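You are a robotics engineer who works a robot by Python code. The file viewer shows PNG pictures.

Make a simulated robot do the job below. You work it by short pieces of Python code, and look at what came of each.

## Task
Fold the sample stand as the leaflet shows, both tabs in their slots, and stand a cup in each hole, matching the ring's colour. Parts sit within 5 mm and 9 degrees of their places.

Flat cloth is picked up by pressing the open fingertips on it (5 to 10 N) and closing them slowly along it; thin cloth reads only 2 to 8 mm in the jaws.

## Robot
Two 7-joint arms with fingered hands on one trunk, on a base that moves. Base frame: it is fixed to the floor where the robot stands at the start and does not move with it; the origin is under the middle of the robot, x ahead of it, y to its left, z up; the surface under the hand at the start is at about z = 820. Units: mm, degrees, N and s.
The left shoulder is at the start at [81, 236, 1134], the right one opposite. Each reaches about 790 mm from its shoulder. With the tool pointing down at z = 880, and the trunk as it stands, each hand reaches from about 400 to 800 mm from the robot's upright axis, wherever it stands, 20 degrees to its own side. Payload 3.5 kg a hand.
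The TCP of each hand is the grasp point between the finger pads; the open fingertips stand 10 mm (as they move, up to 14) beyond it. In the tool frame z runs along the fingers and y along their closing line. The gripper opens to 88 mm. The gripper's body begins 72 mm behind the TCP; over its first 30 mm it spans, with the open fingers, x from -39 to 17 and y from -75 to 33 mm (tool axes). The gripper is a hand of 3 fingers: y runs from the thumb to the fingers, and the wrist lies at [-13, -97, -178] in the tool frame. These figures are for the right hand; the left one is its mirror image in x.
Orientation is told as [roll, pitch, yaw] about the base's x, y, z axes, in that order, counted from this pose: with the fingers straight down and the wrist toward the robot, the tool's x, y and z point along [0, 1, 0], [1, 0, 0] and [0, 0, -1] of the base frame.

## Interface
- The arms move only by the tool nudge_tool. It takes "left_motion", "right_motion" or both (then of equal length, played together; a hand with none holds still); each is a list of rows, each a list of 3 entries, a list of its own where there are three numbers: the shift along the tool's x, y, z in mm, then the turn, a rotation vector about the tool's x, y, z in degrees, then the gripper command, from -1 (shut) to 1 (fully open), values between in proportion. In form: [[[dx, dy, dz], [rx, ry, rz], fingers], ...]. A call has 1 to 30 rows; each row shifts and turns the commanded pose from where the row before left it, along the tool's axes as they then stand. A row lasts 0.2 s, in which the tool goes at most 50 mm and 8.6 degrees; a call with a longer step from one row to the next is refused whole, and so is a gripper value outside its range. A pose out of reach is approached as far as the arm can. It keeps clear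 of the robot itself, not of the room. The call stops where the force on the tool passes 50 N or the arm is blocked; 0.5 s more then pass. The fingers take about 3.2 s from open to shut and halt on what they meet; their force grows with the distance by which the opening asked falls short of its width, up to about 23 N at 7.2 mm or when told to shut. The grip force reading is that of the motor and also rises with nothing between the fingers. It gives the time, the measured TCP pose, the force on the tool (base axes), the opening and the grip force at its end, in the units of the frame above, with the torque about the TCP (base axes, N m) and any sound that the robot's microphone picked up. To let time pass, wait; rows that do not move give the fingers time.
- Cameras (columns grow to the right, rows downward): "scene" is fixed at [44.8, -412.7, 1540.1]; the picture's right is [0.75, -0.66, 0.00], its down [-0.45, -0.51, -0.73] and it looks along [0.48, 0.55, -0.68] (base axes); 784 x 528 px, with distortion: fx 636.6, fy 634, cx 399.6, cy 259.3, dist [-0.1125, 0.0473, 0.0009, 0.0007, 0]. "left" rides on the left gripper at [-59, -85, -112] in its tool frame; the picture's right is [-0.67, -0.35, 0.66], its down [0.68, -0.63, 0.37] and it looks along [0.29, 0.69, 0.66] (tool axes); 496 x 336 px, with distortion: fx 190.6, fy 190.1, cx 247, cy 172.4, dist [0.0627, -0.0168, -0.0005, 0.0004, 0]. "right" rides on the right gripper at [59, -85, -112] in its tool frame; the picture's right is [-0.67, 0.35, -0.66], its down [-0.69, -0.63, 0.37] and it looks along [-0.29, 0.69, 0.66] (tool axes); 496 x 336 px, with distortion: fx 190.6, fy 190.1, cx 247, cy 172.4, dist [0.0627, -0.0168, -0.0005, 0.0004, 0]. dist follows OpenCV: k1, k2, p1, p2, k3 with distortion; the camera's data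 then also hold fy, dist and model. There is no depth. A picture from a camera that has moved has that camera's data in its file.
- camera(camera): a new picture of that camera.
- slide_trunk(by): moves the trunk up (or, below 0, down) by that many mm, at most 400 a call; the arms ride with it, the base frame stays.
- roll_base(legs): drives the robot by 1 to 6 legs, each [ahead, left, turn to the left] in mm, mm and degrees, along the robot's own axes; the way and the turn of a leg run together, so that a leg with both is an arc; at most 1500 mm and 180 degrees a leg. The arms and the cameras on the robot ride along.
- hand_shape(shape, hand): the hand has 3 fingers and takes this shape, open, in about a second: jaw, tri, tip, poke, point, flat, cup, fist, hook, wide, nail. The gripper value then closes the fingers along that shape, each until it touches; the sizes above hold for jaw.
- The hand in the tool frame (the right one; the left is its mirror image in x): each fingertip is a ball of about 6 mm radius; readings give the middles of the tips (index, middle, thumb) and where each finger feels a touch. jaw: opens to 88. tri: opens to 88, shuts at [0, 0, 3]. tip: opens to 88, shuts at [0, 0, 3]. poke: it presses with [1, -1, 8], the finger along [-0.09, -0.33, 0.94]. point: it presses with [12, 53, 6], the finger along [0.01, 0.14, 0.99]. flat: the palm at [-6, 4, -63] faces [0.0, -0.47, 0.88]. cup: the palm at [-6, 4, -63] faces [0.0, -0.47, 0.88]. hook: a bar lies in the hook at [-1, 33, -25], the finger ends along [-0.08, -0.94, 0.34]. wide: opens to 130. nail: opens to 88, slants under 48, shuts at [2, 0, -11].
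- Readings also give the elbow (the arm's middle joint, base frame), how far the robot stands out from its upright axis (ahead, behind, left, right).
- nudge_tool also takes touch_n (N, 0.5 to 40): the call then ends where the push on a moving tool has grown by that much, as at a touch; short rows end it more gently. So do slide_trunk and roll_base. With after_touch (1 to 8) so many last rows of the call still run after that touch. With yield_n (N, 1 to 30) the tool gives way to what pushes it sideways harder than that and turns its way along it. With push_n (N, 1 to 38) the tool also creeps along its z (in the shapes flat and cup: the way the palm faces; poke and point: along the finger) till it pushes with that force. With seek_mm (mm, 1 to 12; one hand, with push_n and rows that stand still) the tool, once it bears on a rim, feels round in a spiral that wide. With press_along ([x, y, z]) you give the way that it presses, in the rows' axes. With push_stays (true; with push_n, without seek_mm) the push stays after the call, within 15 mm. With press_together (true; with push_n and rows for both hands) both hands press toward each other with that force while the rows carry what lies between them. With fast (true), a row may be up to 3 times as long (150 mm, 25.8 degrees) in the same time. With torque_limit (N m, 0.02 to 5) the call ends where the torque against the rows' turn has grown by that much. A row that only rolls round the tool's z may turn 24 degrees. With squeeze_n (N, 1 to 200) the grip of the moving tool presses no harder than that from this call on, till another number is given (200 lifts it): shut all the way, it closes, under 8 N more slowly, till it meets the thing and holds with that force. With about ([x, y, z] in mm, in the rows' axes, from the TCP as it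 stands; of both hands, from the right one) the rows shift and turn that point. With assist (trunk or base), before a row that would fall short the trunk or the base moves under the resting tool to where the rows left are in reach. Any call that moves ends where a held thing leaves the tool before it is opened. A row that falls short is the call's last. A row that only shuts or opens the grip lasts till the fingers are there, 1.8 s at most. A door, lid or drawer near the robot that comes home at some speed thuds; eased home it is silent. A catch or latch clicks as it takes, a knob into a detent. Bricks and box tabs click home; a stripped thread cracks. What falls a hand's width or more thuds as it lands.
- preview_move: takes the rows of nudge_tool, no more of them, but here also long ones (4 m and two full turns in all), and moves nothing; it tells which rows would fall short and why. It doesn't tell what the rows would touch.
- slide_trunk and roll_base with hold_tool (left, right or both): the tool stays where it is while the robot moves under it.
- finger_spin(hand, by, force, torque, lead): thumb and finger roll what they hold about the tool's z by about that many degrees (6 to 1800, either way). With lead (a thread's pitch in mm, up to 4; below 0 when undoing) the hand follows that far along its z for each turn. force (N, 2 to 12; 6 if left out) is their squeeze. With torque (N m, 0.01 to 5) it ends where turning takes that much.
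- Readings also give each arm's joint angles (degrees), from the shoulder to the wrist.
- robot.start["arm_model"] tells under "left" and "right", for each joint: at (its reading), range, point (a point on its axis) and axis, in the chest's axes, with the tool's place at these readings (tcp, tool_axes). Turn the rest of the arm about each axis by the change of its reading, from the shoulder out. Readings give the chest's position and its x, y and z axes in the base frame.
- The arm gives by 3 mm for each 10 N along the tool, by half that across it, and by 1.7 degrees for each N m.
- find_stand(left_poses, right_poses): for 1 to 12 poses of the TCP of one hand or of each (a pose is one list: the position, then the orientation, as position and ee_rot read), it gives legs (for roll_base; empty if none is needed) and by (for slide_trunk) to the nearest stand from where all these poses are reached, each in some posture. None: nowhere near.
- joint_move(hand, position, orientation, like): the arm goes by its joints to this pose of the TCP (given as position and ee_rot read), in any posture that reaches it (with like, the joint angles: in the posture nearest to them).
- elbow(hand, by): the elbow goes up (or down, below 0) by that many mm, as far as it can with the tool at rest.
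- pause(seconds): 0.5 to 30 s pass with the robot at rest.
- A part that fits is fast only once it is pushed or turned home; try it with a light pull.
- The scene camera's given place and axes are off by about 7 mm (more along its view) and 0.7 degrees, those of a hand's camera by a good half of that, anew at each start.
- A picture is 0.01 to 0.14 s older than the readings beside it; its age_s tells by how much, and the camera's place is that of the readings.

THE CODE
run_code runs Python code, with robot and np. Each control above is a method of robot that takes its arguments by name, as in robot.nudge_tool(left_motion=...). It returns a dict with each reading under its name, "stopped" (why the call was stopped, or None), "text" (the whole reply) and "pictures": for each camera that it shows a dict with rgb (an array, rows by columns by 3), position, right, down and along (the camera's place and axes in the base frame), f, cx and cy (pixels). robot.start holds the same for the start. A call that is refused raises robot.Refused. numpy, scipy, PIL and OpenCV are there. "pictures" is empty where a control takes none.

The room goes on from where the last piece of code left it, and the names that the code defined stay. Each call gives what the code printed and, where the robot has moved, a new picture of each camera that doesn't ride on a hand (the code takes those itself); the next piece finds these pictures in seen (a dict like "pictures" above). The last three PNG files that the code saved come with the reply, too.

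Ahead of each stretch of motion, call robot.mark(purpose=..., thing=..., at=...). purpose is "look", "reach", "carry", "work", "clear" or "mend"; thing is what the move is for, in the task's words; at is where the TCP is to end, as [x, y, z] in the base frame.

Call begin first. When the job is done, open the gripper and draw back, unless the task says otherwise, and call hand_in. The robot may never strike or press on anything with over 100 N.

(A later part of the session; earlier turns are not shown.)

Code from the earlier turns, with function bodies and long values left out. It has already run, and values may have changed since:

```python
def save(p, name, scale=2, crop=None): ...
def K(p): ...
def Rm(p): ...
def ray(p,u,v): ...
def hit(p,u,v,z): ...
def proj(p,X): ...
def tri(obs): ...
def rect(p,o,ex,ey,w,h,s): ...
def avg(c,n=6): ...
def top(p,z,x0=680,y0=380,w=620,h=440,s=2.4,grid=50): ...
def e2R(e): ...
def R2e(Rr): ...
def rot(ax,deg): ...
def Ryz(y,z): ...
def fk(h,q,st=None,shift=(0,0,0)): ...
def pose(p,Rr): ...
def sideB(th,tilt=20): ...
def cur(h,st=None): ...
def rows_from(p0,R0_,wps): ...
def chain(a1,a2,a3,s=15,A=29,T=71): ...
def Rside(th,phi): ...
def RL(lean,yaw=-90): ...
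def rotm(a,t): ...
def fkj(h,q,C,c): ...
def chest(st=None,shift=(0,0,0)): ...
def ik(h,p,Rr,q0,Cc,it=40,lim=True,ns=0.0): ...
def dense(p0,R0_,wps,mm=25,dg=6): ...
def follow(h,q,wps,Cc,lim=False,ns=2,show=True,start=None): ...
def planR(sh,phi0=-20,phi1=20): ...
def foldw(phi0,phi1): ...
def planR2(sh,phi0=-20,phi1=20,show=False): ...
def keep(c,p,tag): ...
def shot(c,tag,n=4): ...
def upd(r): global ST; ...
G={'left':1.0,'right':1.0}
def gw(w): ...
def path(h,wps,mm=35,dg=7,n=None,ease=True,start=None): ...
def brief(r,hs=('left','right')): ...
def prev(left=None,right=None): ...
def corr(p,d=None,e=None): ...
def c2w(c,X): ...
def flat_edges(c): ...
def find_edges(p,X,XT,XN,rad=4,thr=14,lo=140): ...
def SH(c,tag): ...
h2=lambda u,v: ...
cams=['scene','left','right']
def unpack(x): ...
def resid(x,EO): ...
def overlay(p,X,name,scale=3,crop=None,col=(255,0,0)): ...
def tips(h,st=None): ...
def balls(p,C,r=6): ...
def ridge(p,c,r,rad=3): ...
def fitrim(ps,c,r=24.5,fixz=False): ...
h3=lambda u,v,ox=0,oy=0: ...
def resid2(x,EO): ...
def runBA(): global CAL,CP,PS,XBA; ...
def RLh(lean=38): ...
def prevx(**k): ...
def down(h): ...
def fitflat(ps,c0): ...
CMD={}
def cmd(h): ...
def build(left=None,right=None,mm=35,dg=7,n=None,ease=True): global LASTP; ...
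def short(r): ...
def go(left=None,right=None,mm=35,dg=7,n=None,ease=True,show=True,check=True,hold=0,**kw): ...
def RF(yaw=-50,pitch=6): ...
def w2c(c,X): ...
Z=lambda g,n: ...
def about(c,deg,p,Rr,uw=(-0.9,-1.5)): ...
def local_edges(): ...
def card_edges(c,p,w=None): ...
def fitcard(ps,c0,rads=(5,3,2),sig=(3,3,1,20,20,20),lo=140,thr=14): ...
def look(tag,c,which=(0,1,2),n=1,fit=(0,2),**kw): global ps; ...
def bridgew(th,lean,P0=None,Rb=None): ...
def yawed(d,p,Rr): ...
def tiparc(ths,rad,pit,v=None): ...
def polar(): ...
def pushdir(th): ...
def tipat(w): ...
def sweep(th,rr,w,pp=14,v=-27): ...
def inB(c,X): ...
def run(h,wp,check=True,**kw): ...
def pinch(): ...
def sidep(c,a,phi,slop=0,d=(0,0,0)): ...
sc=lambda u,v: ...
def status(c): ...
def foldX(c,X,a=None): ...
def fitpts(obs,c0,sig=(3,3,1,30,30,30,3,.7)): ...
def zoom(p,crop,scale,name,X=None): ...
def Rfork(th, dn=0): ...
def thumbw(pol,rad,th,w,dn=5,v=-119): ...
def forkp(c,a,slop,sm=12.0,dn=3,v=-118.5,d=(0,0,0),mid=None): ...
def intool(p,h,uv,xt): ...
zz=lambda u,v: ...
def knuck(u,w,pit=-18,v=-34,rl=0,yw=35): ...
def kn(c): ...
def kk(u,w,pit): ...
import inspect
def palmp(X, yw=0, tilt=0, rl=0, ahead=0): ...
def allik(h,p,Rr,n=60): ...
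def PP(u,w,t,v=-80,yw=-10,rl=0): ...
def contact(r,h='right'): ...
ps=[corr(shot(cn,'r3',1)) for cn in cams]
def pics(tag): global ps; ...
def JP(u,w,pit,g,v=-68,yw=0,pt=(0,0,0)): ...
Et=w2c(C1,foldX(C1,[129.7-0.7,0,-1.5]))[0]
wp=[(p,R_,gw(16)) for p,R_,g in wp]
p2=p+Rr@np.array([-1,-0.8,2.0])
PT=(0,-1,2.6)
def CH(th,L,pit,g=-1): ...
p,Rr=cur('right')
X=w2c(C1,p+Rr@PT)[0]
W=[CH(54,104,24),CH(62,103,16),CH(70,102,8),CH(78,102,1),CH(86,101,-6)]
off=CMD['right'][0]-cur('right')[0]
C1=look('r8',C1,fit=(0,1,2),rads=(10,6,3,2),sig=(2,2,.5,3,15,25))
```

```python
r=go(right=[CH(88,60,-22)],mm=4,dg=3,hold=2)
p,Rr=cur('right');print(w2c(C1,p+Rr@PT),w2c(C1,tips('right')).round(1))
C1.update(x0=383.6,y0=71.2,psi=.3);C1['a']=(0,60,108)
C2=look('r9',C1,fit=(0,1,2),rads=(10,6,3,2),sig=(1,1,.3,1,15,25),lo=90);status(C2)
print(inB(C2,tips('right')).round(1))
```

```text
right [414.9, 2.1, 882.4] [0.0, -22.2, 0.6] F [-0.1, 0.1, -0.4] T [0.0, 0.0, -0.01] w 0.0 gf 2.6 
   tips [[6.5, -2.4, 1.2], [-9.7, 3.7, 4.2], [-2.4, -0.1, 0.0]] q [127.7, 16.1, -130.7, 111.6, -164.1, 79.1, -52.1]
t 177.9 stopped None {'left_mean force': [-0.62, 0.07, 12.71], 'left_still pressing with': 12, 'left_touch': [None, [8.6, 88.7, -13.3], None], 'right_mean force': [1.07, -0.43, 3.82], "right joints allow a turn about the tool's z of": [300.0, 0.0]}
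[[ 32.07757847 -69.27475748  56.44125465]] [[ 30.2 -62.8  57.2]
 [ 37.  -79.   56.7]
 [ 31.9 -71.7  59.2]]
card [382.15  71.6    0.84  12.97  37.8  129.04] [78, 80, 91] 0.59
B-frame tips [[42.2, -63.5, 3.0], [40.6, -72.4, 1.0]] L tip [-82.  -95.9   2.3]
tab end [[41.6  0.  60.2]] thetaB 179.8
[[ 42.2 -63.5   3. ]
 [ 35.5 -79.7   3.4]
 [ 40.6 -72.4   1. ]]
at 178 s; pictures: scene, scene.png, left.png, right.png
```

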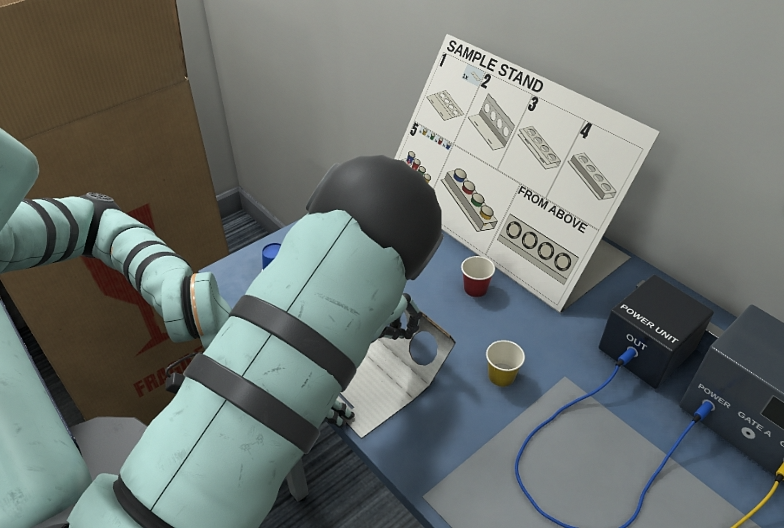

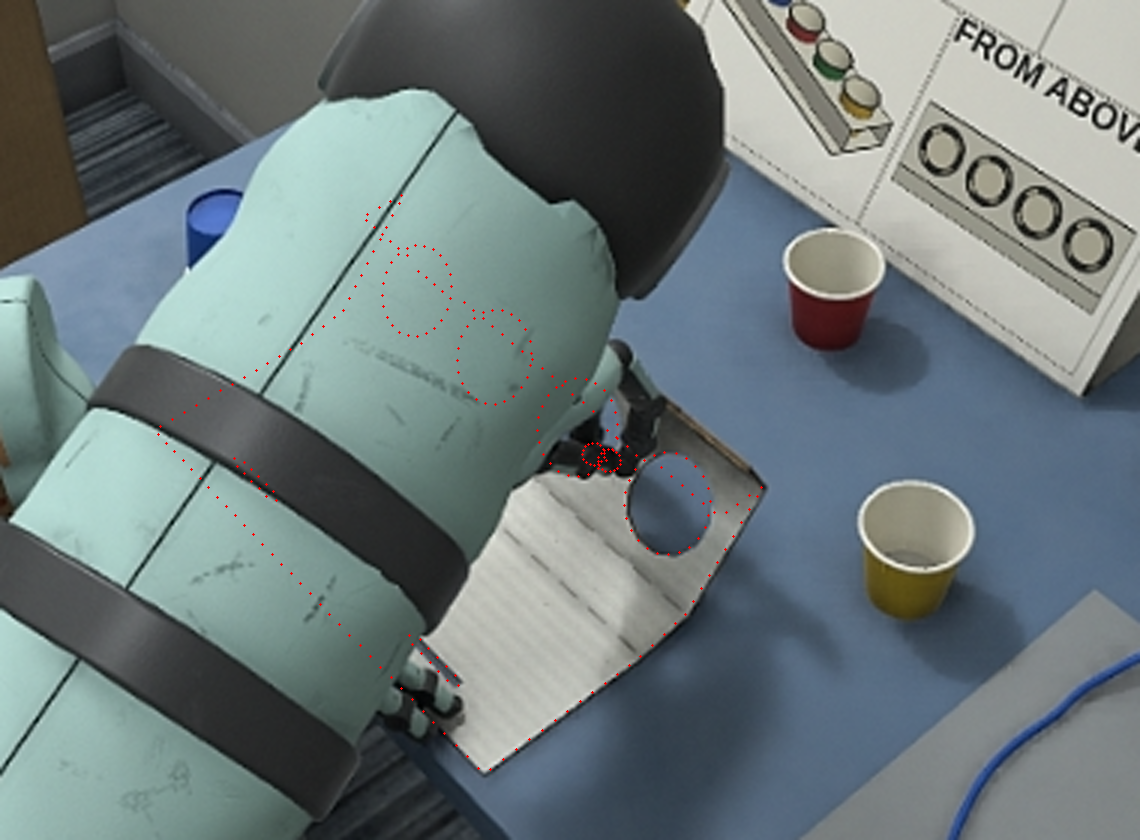

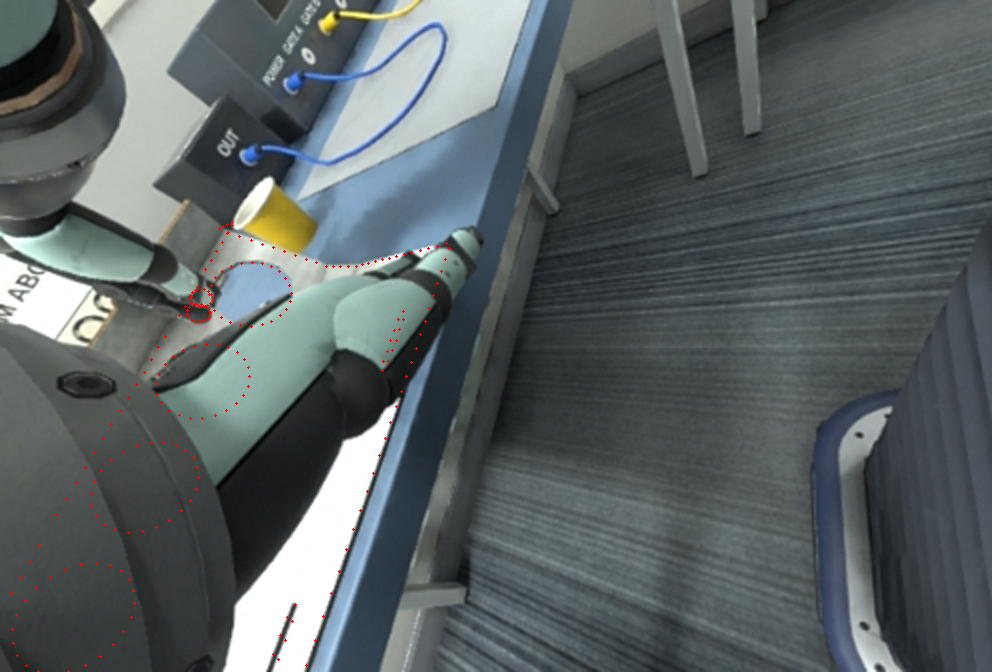

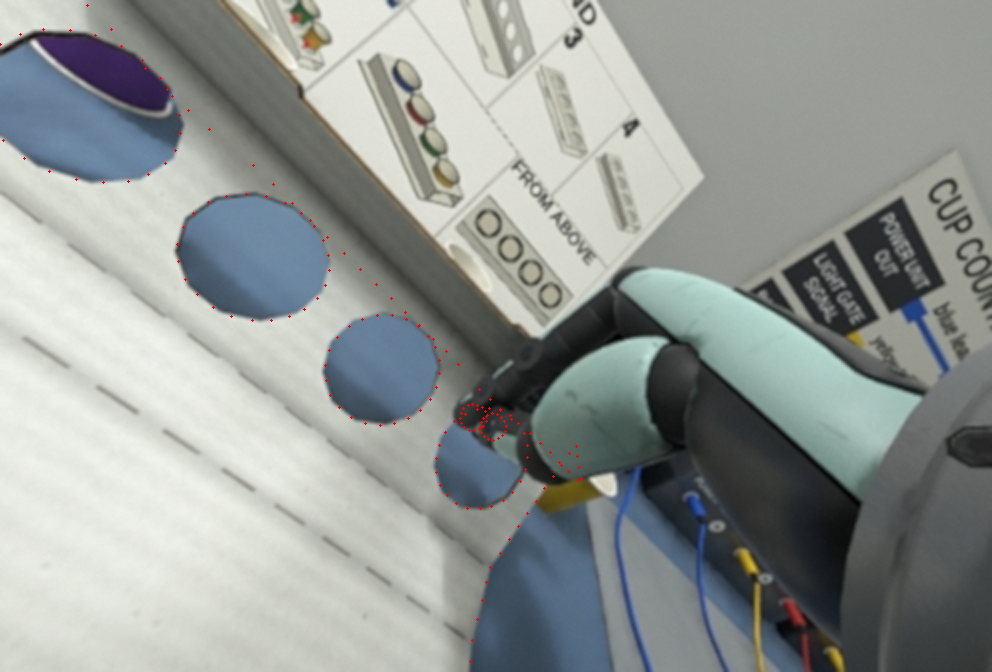

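```python
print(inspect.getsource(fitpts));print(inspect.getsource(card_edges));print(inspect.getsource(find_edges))
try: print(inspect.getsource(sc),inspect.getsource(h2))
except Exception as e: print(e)
C1['a']=(12,38,52)
C1=look('r10',C1,fit=(0,1,2),rads=(10,6,3,2),sig=(1,1,.3,5,10,15),lo=70);status(C1)
```

```text
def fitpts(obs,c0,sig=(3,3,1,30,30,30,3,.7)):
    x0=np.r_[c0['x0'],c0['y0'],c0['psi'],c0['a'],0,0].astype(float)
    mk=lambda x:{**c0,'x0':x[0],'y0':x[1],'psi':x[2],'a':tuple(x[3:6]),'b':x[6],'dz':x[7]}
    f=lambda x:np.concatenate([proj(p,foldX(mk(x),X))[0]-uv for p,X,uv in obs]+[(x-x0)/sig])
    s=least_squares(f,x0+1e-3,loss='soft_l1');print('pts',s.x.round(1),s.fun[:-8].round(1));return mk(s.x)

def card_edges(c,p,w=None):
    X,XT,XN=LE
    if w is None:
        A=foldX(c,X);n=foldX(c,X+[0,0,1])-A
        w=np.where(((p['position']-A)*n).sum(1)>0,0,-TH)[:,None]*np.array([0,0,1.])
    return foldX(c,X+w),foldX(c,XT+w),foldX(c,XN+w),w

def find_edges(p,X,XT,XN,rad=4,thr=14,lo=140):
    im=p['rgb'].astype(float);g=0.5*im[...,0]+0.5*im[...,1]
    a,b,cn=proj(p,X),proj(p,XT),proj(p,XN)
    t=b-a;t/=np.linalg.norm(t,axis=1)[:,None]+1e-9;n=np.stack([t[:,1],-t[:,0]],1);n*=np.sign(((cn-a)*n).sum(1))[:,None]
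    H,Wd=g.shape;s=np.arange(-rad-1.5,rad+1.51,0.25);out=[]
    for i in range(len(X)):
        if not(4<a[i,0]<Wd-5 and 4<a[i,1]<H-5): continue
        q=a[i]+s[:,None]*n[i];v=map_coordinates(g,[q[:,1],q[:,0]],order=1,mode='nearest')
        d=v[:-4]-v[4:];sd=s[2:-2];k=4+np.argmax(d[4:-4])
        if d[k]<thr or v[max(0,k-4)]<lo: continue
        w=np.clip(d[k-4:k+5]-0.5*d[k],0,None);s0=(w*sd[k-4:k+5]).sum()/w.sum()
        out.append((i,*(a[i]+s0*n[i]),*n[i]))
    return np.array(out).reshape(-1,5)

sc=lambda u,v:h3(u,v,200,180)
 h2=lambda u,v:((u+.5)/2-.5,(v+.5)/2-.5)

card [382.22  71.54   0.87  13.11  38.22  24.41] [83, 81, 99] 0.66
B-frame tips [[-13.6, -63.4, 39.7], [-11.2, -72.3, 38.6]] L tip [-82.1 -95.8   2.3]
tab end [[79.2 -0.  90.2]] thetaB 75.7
at 178 s; pictures: scene.png, left.png, right.png
```

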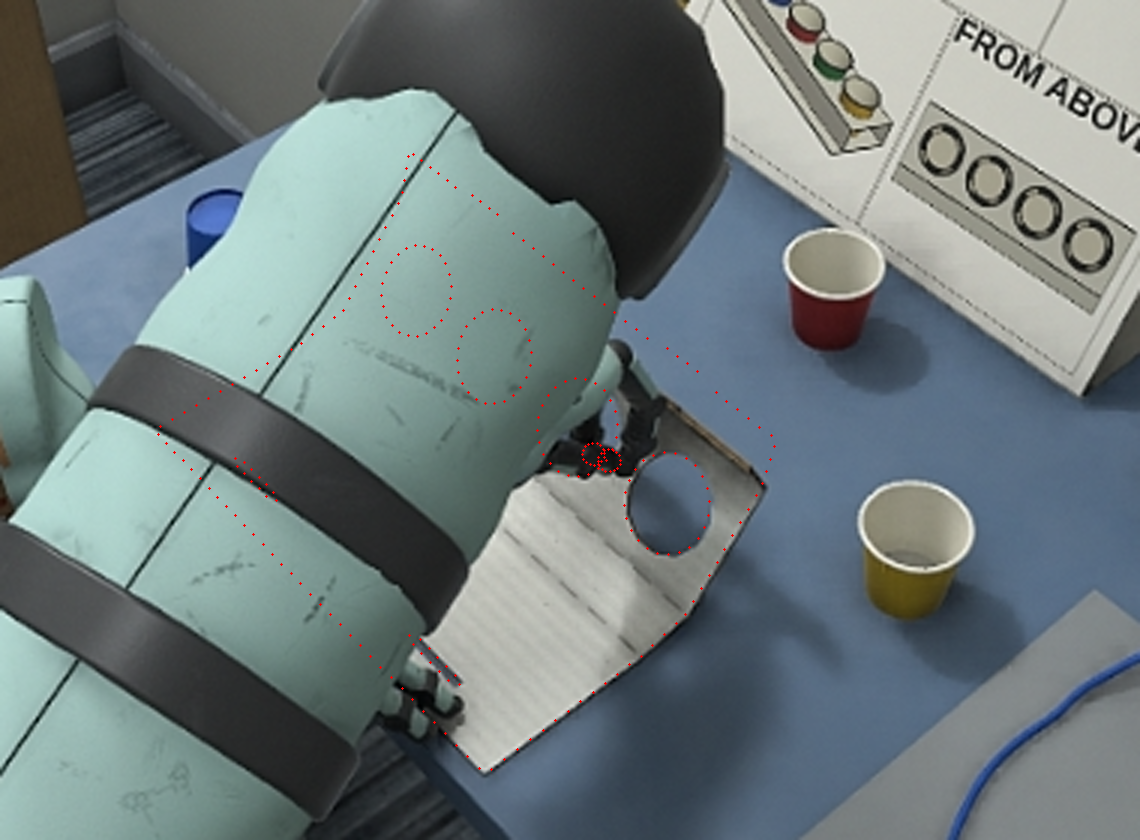

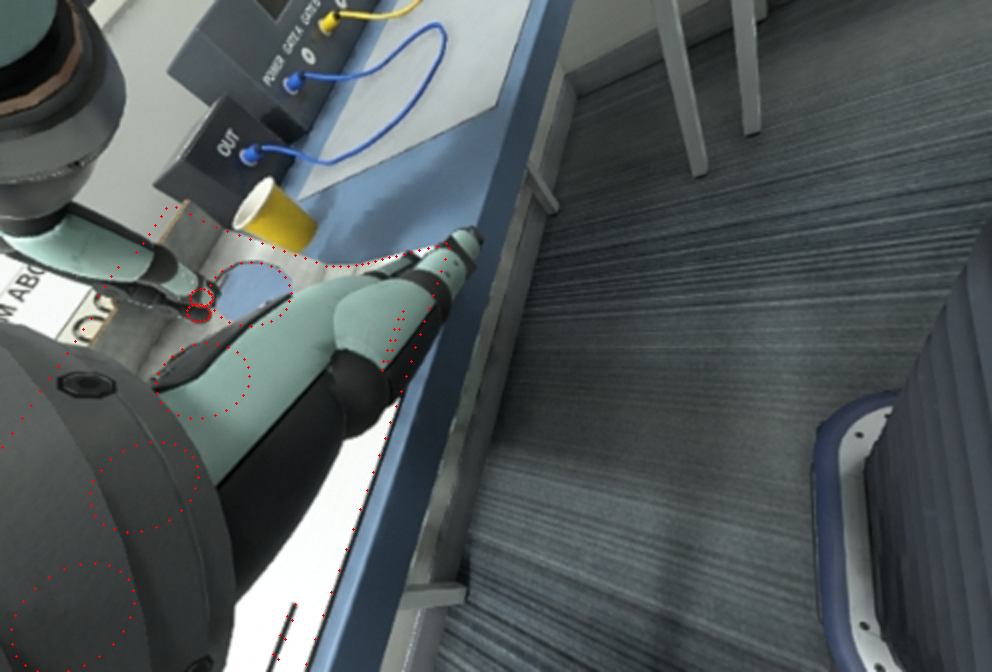

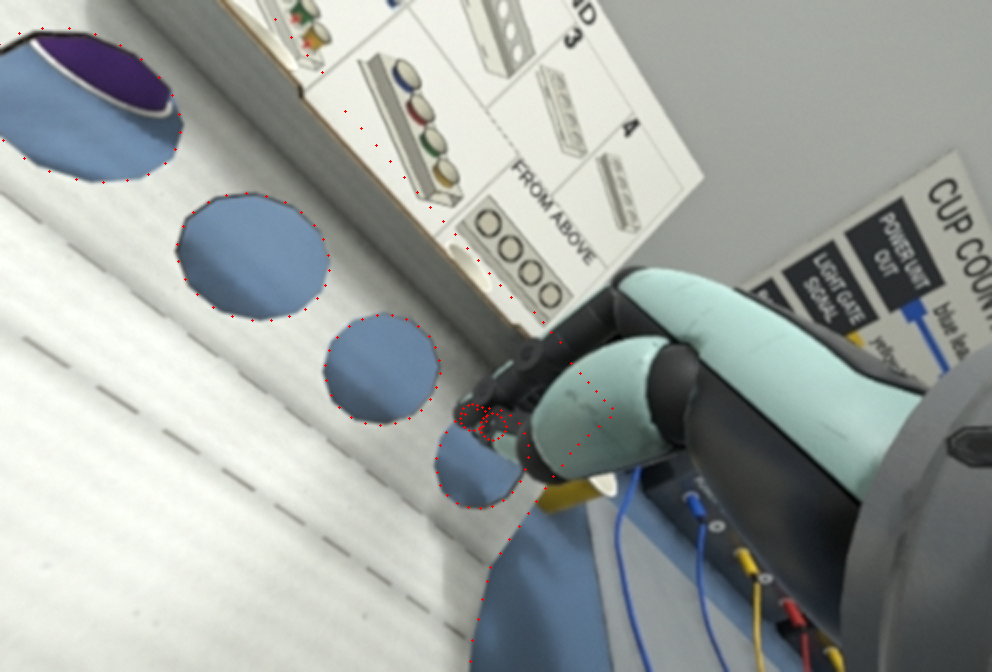

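```python
obs=[(ps[1],[126.7,-130,-1.5],h2(187,201)),(ps[1],[99,-130,0],h2(222,227)),(ps[0],[99,-130,-1.5],sc(767,488)),(ps[0],[126.7,-130,-1.5],sc(749,469)),(ps[0],[28,-130,0],sc(691,615)),(ps[0],[-1,-130,0],sc(640,656)),(ps[0],[-91.3,-130,0],sc(485,772)),(ps[2],[126.7,54,0],h2(302,96)),(ps[2],[126.7,-54,0],h2(516,327))]
C1['a']=(13,38,55);C2=fitpts(obs,C1,sig=(1,1,.3,5,10,30,.1,.3))
C1.update({k:C2[k] for k in('x0','y0','psi','a')});status(C1)
for i in range(3): overlay(ps[i],card_edges(C1,ps[i])[0],cams[i]+'.png',3 if i==0 else 2,(200,180,580,460) if i==0 else None)
```

```text
pts [382.7  71.1   0.7  11.4  40.2  63.   -0.    0. ] [-1.8 -0.8 -0.8  0.6 -0.7  0.   0.3 -1.5 -1.1 -0.   0.5  0.2  0.   0.7 -0.3  0.5 -0.7  0.8]
B-frame tips [[15.0, -62.9, 39.3], [16.1, -71.8, 37.0]] L tip [-82.3 -95.5   2.3]
tab end [[58.9  0.  87.8]] thetaB 114.6
at 178 s; pictures: scene.png, left.png, right.png
```

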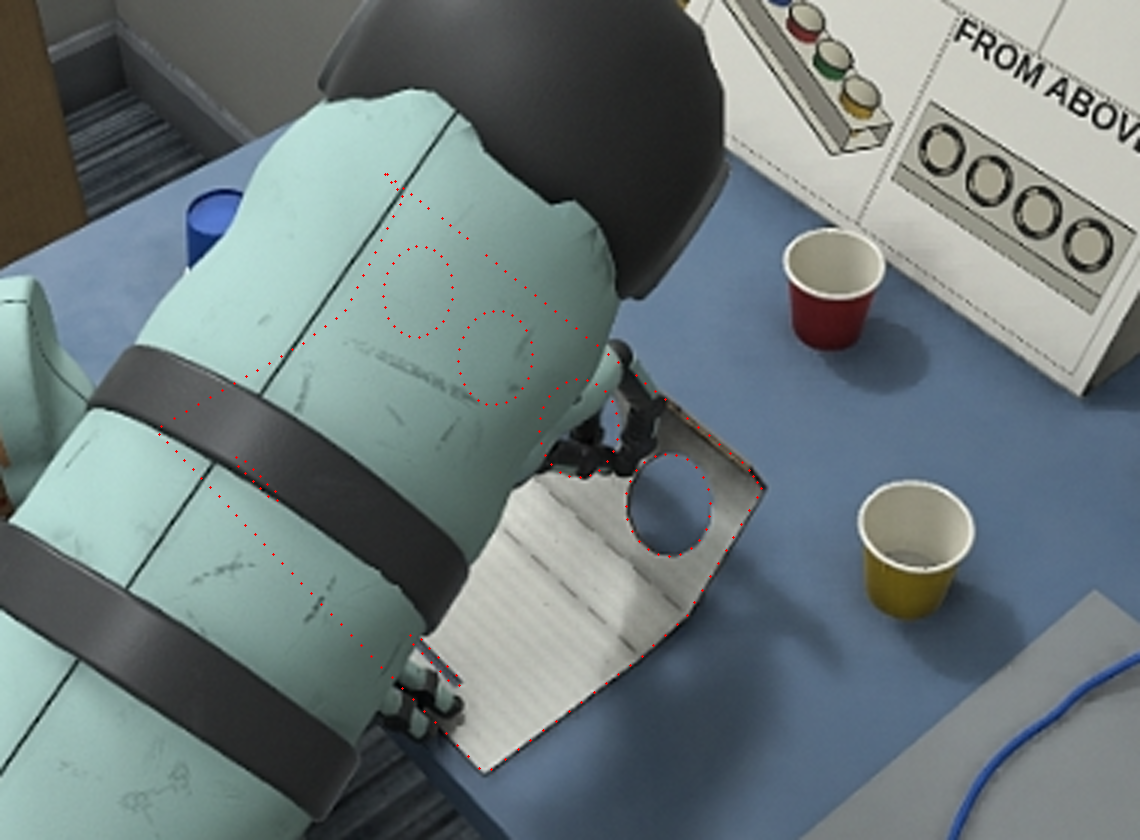

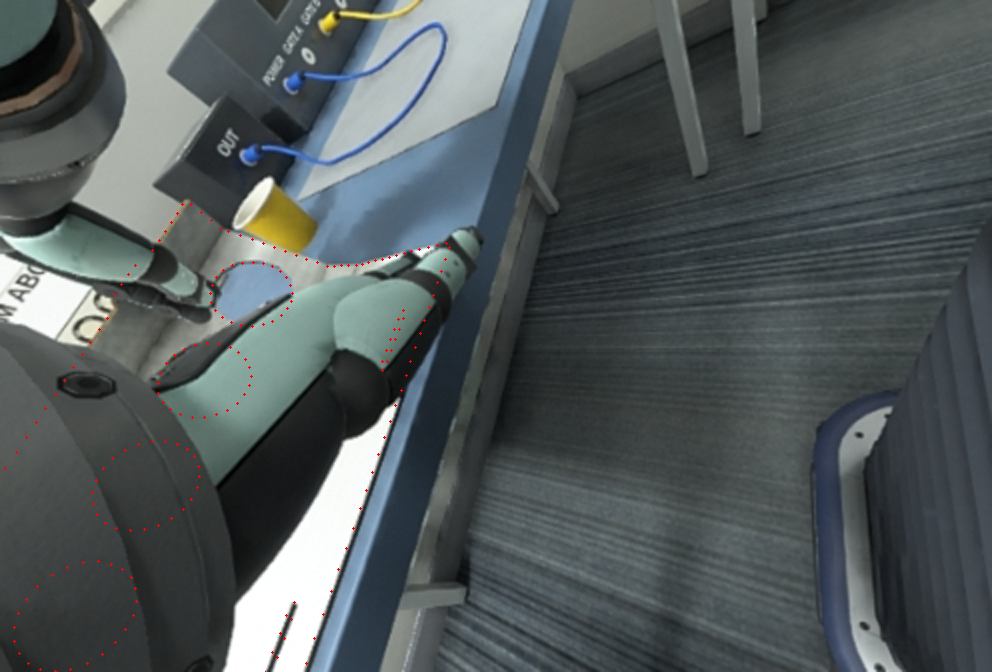

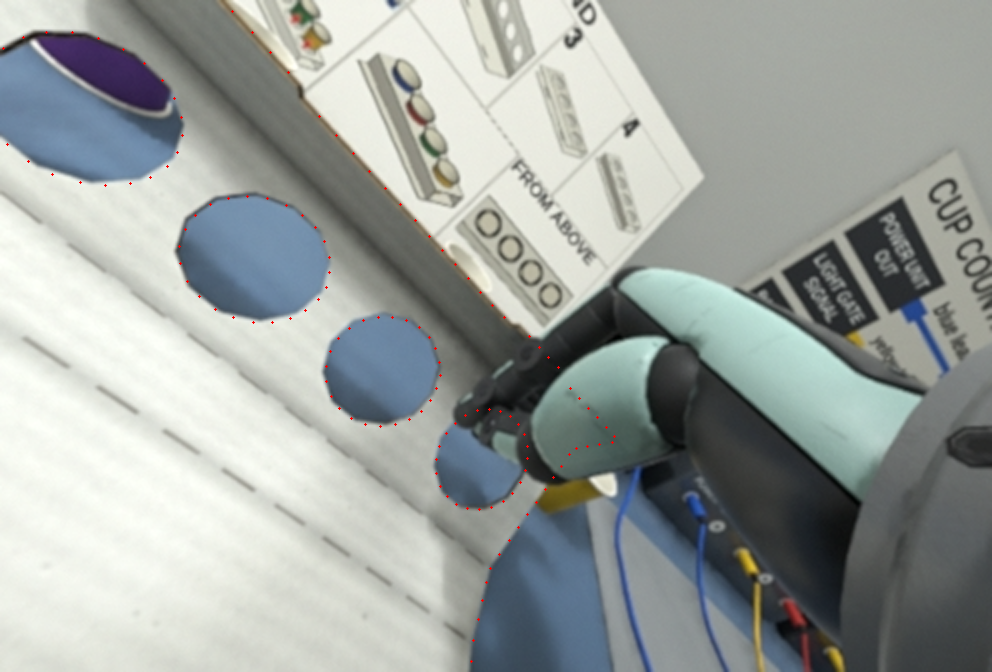

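```python
off=CMD['right'][0]-cur('right')[0];print(off)
W=[JP(24,98,-20,-1,v=-67.5,pt=PT),JP(42,108,-16,gw(26),v=-67.5,pt=PT)]
robot.mark(purpose='reach',thing='right tab of the sample stand',at=JP(56,87,-15,0,pt=PT)[0].round().tolist())
r=go(right=W,mm=14,hold=1)
C1['a']=(13,43,63)
C2=look('r11',C1,fit=(0,1,2),rads=(8,5,3,2),sig=(.5,.5,.2,5,10,.5),lo=70);status(C2)
```

```text
[-0.39770138  0.74586212 -0.58061015]
right [425.6, 3.2, 933.3] [-0.1, -16.3, 0.6] F [-0.1, 0.3, 0.1] T [0.0, -0.02, 0.0] w 25.7 gf 0.0 
   tips [[5.9, 18.6, 2.9], [-10.0, 19.0, 4.3], [-1.2, -20.3, 2.3]] q [132.8, 24.4, -125.9, 110.9, -150.0, 68.3, -62.6]
t 180.0 stopped None {'left_still pressing with': 12, 'left_touch': [None, [8.8, 89.1, -13.6], None], "right joints allow a turn about the tool's z of": [300.0, -190.0]}
card [382.4   71.24   0.66  12.65  39.44  63.2 ] [83, 82, 89] 0.44
B-frame tips [[50.9, -62.7, -13.1], [57.6, -69.7, 25.2]] L tip [-82.1 -95.9   1.7]
tab end [[57.9  0.  88.6]] thetaB 115.3
at 180 s; pictures: scene, scene.png, left.png, right.png
```

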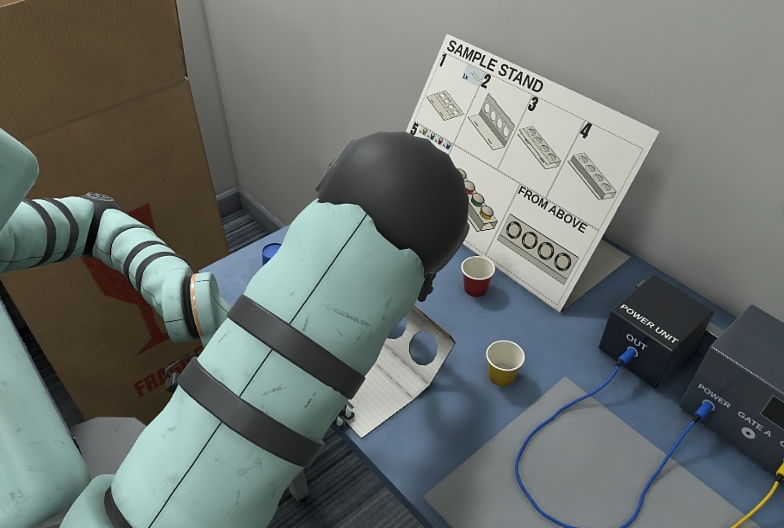

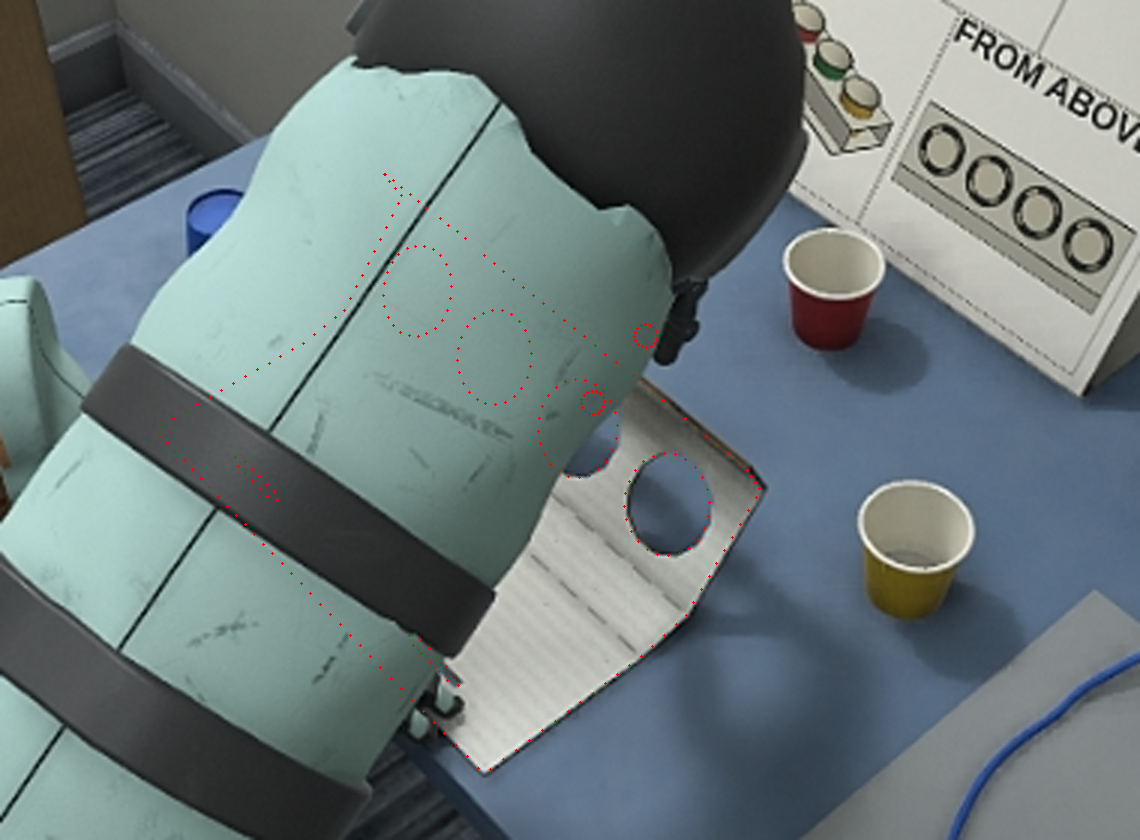

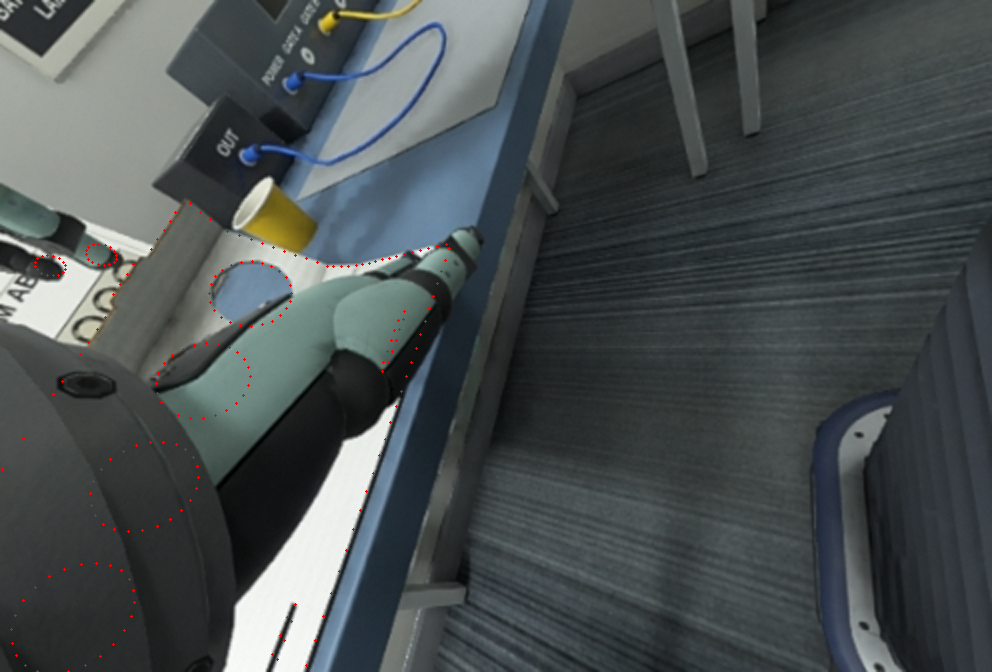

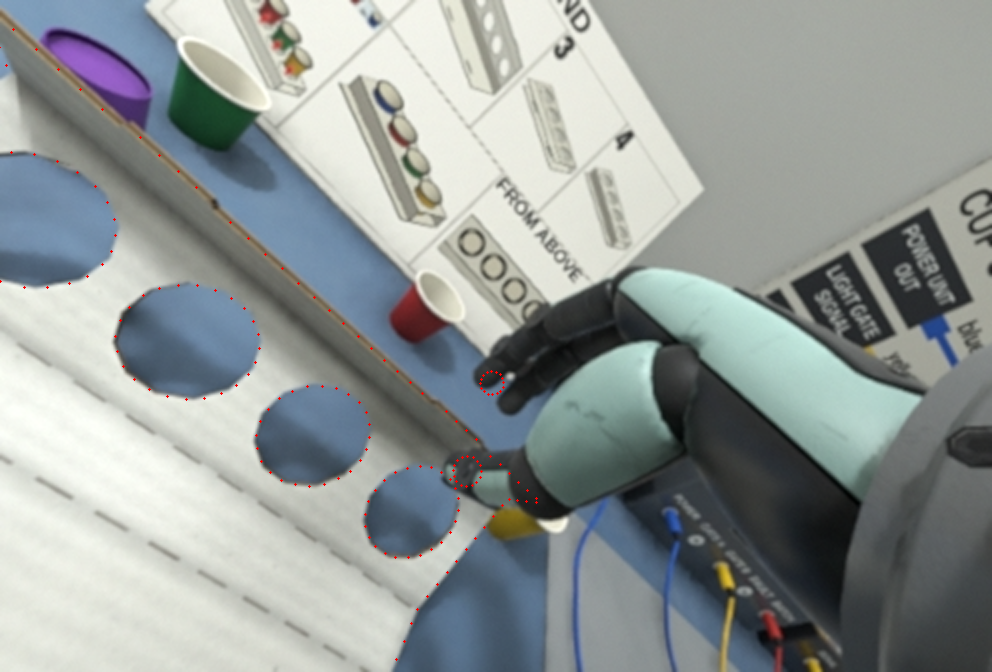

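```python
C1['a']=(12.3,39.7,63)
off=CMD['right'][0]-cur('right')[0];print(off)
Et=w2c(C1,foldX(C1,[99.1+27.6,0,-1.5]))[0]
V=-68
r=go(right=[JP(Et[0]-4,Et[2]+10,-18,gw(18),v=V,pt=PT),JP(Et[0],Et[2],-18,gw(12),v=V,pt=PT)],mm=8,show=False)
p,Rr=cmd('right');r=run('right',[(p,Rr,-1)]*3)
print(inB(C1,tips('right')).round(1))
def BP(a,pit,s=28,N=0,P=0,g=-1):
    X=w2c(C1,foldX(C1,[99.1+s,0,-1.5],a))[0];t=np.radians(sum(a))
    F=N*np.array([-np.sin(t),np.cos(t)])-P*np.array([np.cos(t),np.sin(t)])
    return JP(X[0]+0.25*F[0],X[2]+0.38*F[1],pit,g,v=V,pt=PT)
if r['right_gripper_force']>15:
    W=[BP((6,28,63),-3),BP((0,14,63),10),BP((0,0,63),18,P=3),BP((0,0,80),8,N=9,P=7)]
    robot.mark(purpose='work',thing='third crease of the sample stand',at=BP((0,0,150),-18)[0].round().tolist())
    r=go(right=W,mm=12,dg=6,hold=2)
    C1['a']=(0,0,80);C2=look('r12',C1,fit=(0,1,2),rads=(5,3,2),sig=(2,2,.5,1,1,10),lo=70);status(C2)
```

```text
[-0.21773825  1.70643854  0.06794866]
right [443.8, 6.1, 910.9] [0.3, -18.0, 0.6] F [0.1, 0.3, 0.9] T [-0.01, 0.01, 0.0] w 0.2 gf 0.1 
   tips [[5.0, 9.8, 2.4], [-9.3, 6.7, 2.9], [-0.1, -1.3, 1.1]] q [128.9, 22.1, -127.5, 106.8, -154.5, 68.5, -60.5]
t 183.0 stopped stopped in row 3 (right hand): the held thing left the tool; the commanded pose is now the measured one {'left_mean force': [-0.45, -0.22, 12.06], 'left_still pressing with': 12, 'left_touch': [None, [9.6, 88.9, -14.1], None], 'right_mean force': [0.42, 0.42, 0.42], "right joints allow a turn about the tool's z of": [300.0, -10.0], 'stopped in row 3 (right hand)': 'the held thing left the tool; the commanded pose is now the measured one'}
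[[ 25.5 -60.8 -11.1]
 [ 25.3 -75.1  -7.9]
 [ 28.1 -65.9  -0.2]]
at 183 s; pictures: scene
```

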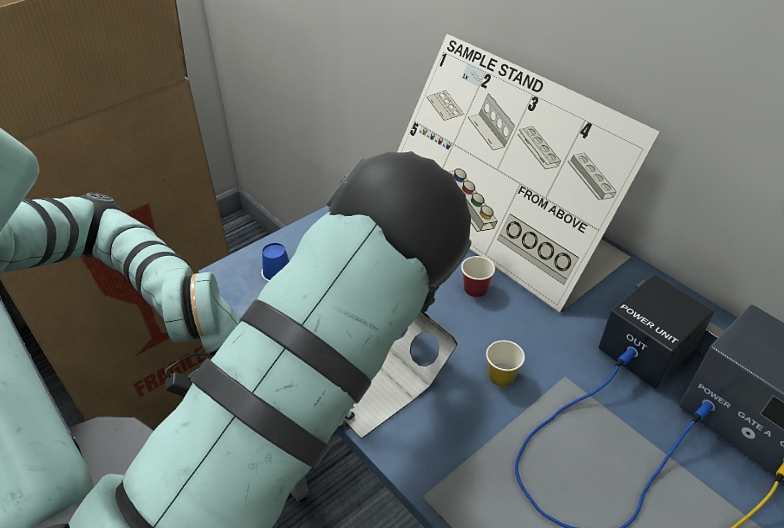

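```python
print(r['text'])
C2=look('r12',C1,fit=(0,1,2),rads=(8,5,3,2),sig=(.5,.5,.2,5,10,.5),lo=70);status(C2)
zoom(ps[2],(190,150,330,270),7,'right.png');zoom(ps[1],(20,70,160,190),7,'left.png');print(inB(C2,tips('right')).round(1))
```

```text
t: 183.0
left_position: [231.5, 31.9, 813.2]
left_ee_rot: [-6.8, 2.1, -46.1]
left_force: [-0.2, 0.3, 11.5]
left_mean force: [-0.45, -0.22, 12.06]
left_still pressing with: 12
left_ft_torque: [-0.7, -0.85, -0.05]
left_width: 80.6
left_gripper_force: 0.0
left_shape: flat
left_fingertips: [[-8.6, 80.6, -20.4], [8.5, 89.4, -16.1], [-34.6, 48.4, -40.2]]
left_touch: [-, [9.6, 88.9, -14.1], -]
left_joint angles: [47.1, 44.6, -62.3, 134.6, 58.8, -84.8, 71.5]
left_elbow: [162.5, 402.4, 958.4]
right_position: [443.8, 6.1, 910.9]
right_ee_rot: [0.3, -18.0, 0.6]
right_force: [0.1, 0.3, 0.9]
right_mean force: [0.42, 0.42, 0.42]
right_ft_torque: [-0.01, 0.01, 0.0]
right_width: 0.2
right_gripper_force: 0.1
right_shape: jaw
right_fingertips: [[5.0, 9.8, 2.4], [-9.3, 6.7, 2.9], [-0.1, -1.3, 1.1]]
right_joint angles: [128.9, 22.1, -127.5, 106.8, -154.5, 68.5, -60.5]
right_elbow: [250.4, -181.7, 1278.7]
right joints allow a turn about the tool's z of: [300.0, -10.0]
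trunk travel left (down, up): [-207.0, 247.0]
robot x, y, heading: [-100.5, 0.9, -0.2]
stands out: [573.0, 238.0, 469.0, 299.0]
chest position: [-77.6, 1.9, 1129.4]
chest axes: [[0.9865, -0.0001, -0.1636], [0.0, 1.0, -0.0008], [0.1636, 0.0008, 0.9865]]
stopped in row 3 (right hand): the held thing left the tool; the commanded pose is now the measured one
card [382.53  71.36   0.67   6.32  40.3   67.08] [72, 81, 88] 0.48
B-frame tips [[34.6, -61.0, -8.5], [37.0, -66.1, 2.4]] L tip [-82.4 -96.1   1.7]
tab end [[64.4 -0.  81.4]] thetaB 113.7
[[ 34.6 -61.   -8.5]
 [ 34.4 -75.3  -5.4]
 [ 37.  -66.1   2.4]]
at 183 s; pictures: scene.png, right.png, left.png
```

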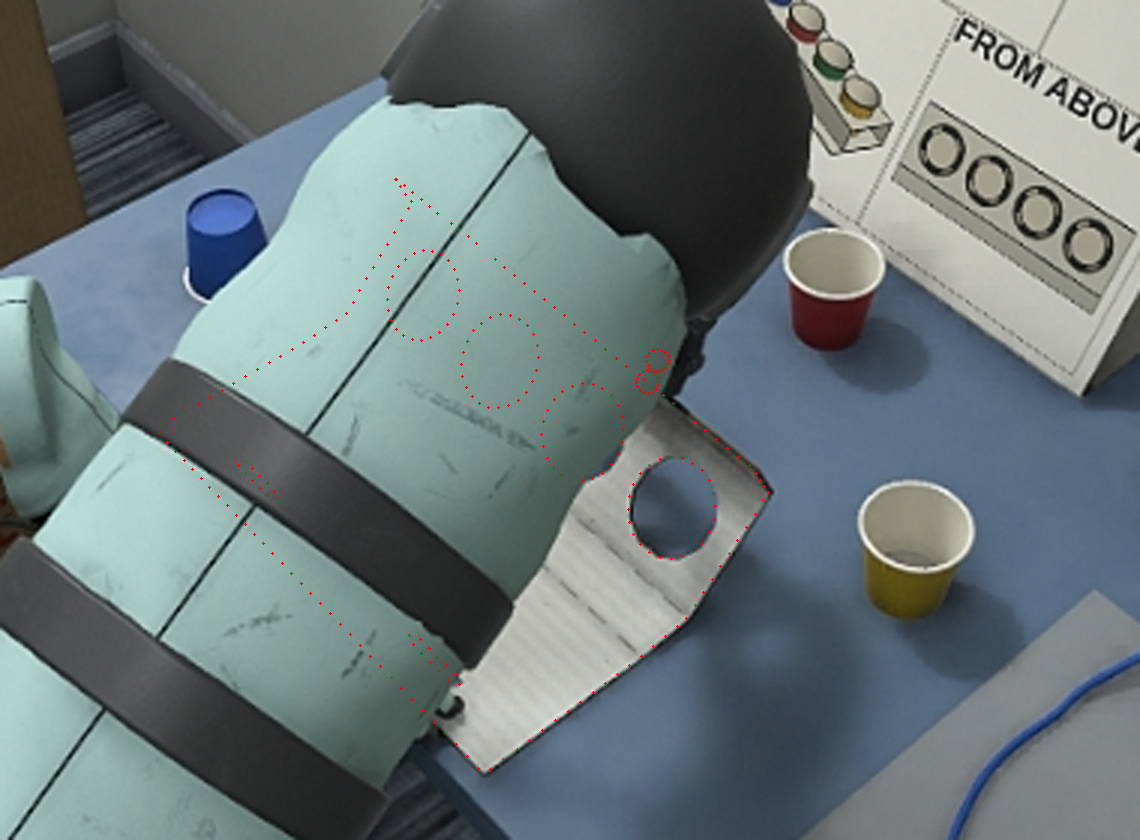

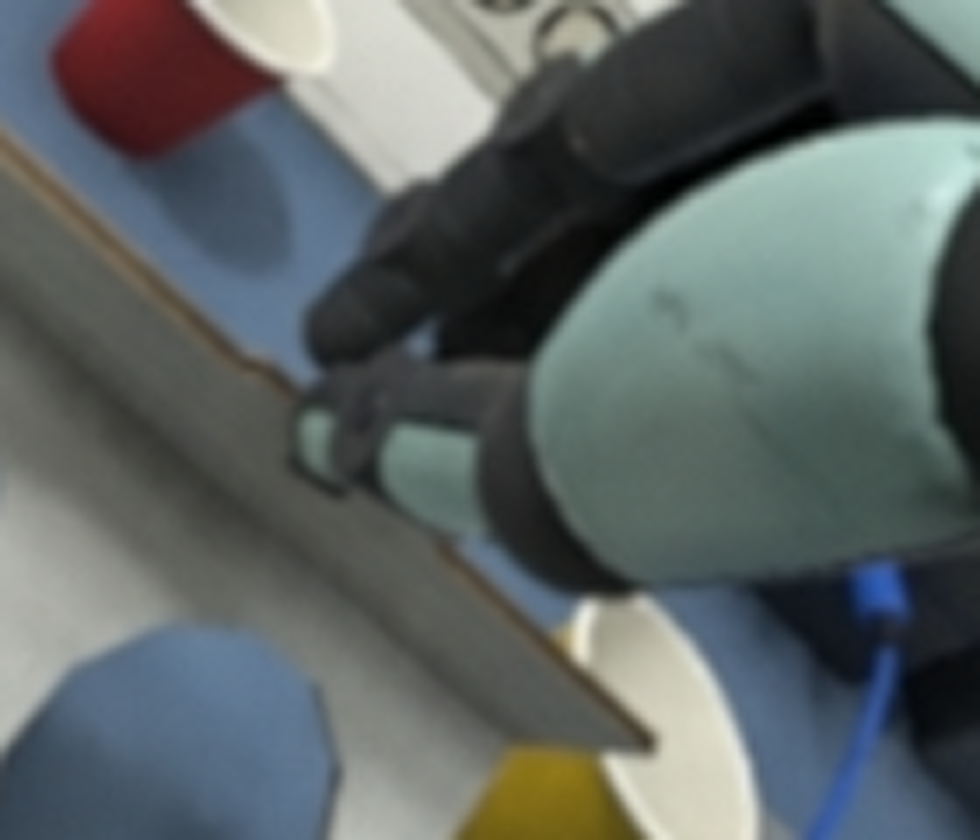

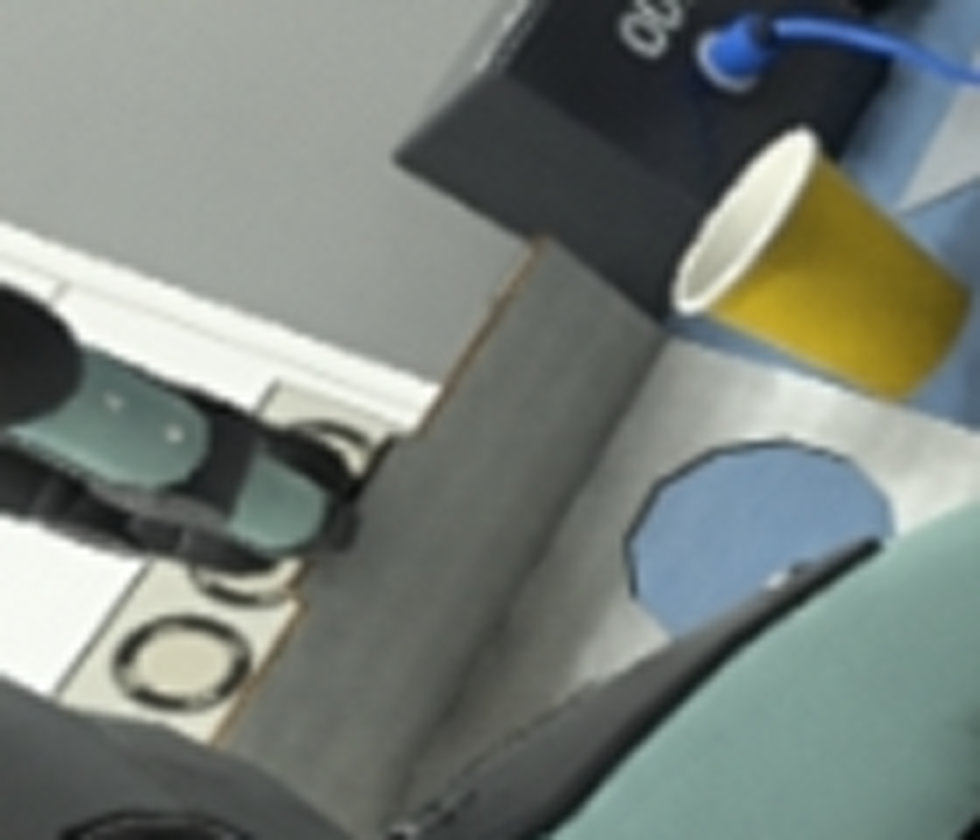

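```python
off=np.zeros(3);CMD['right']=None
def BP(a,pit,s=28,N=0,P=0,g=-1,o=0):
    X=w2c(C1,foldX(C1,[99.1+s,0,-1.5-o],a))[0];t=np.radians(sum(a))
    F=N*np.array([-np.sin(t),np.cos(t)])-P*np.array([np.cos(t),np.sin(t)])
    return JP(X[0]+0.25*F[0],X[2]+0.38*F[1],pit,g,v=V,pt=PT)
g=gw(13);p,Rr=cur('right')
W=[BP((9,38,65),-15,22,g=g,o=2),BP((4,26,65),-2,22,g=g,o=5),BP((0,13,65),10,23,g=g,o=5),BP((0,0,65),20,26.5,g=g,o=5)]
robot.mark(purpose='work',thing='top panel of the sample stand',at=W[-1][0].round().tolist())
G['right']=g
wp=[(p,Rr,g)]+path('right',W,10,5,start=(p,Rr))
r=run('right',wp)
C1['a']=(0,2,65);C2=look('r13',C1,fit=(0,1,2),rads=(6,3,2),sig=(1,1,.3,2,4,5),lo=70);status(C2)
```

```text
right [498.8, 4.6, 847.8] [0.0, 19.9, 0.6] F [-1.4, 0.3, 0.0] T [0.02, 0.02, -0.03] w 11.6 gf 0.1 
   tips [[4.7, 11.6, 4.3], [-9.0, 11.5, 4.0], [-0.1, -12.9, 3.0]] q [108.6, 18.7, -115.6, 57.8, -88.7, 59.4, -137.8]
t 186.2 stopped None {'left_still pressing with': 12, 'left_touch': [None, [9.8, 89.0, -12.9], None], 'right_touch': [None, None, [-0.2, -8.1, 3.9]], "right joints allow a turn about the tool's z of": [40.0, -20.0]}
card [382.45  72.2    0.4   -1.1    7.77  54.73] [109, 72, 107] 0.47
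B-frame tips [[21.9, -63.7, -18.4], [19.5, -68.6, 6.0]] L tip [-82.  -97.3   1.7]
tab end [[113.3   0.   33.1]] thetaB 61.4
at 186 s; pictures: scene, scene.png, left.png, right.png
```

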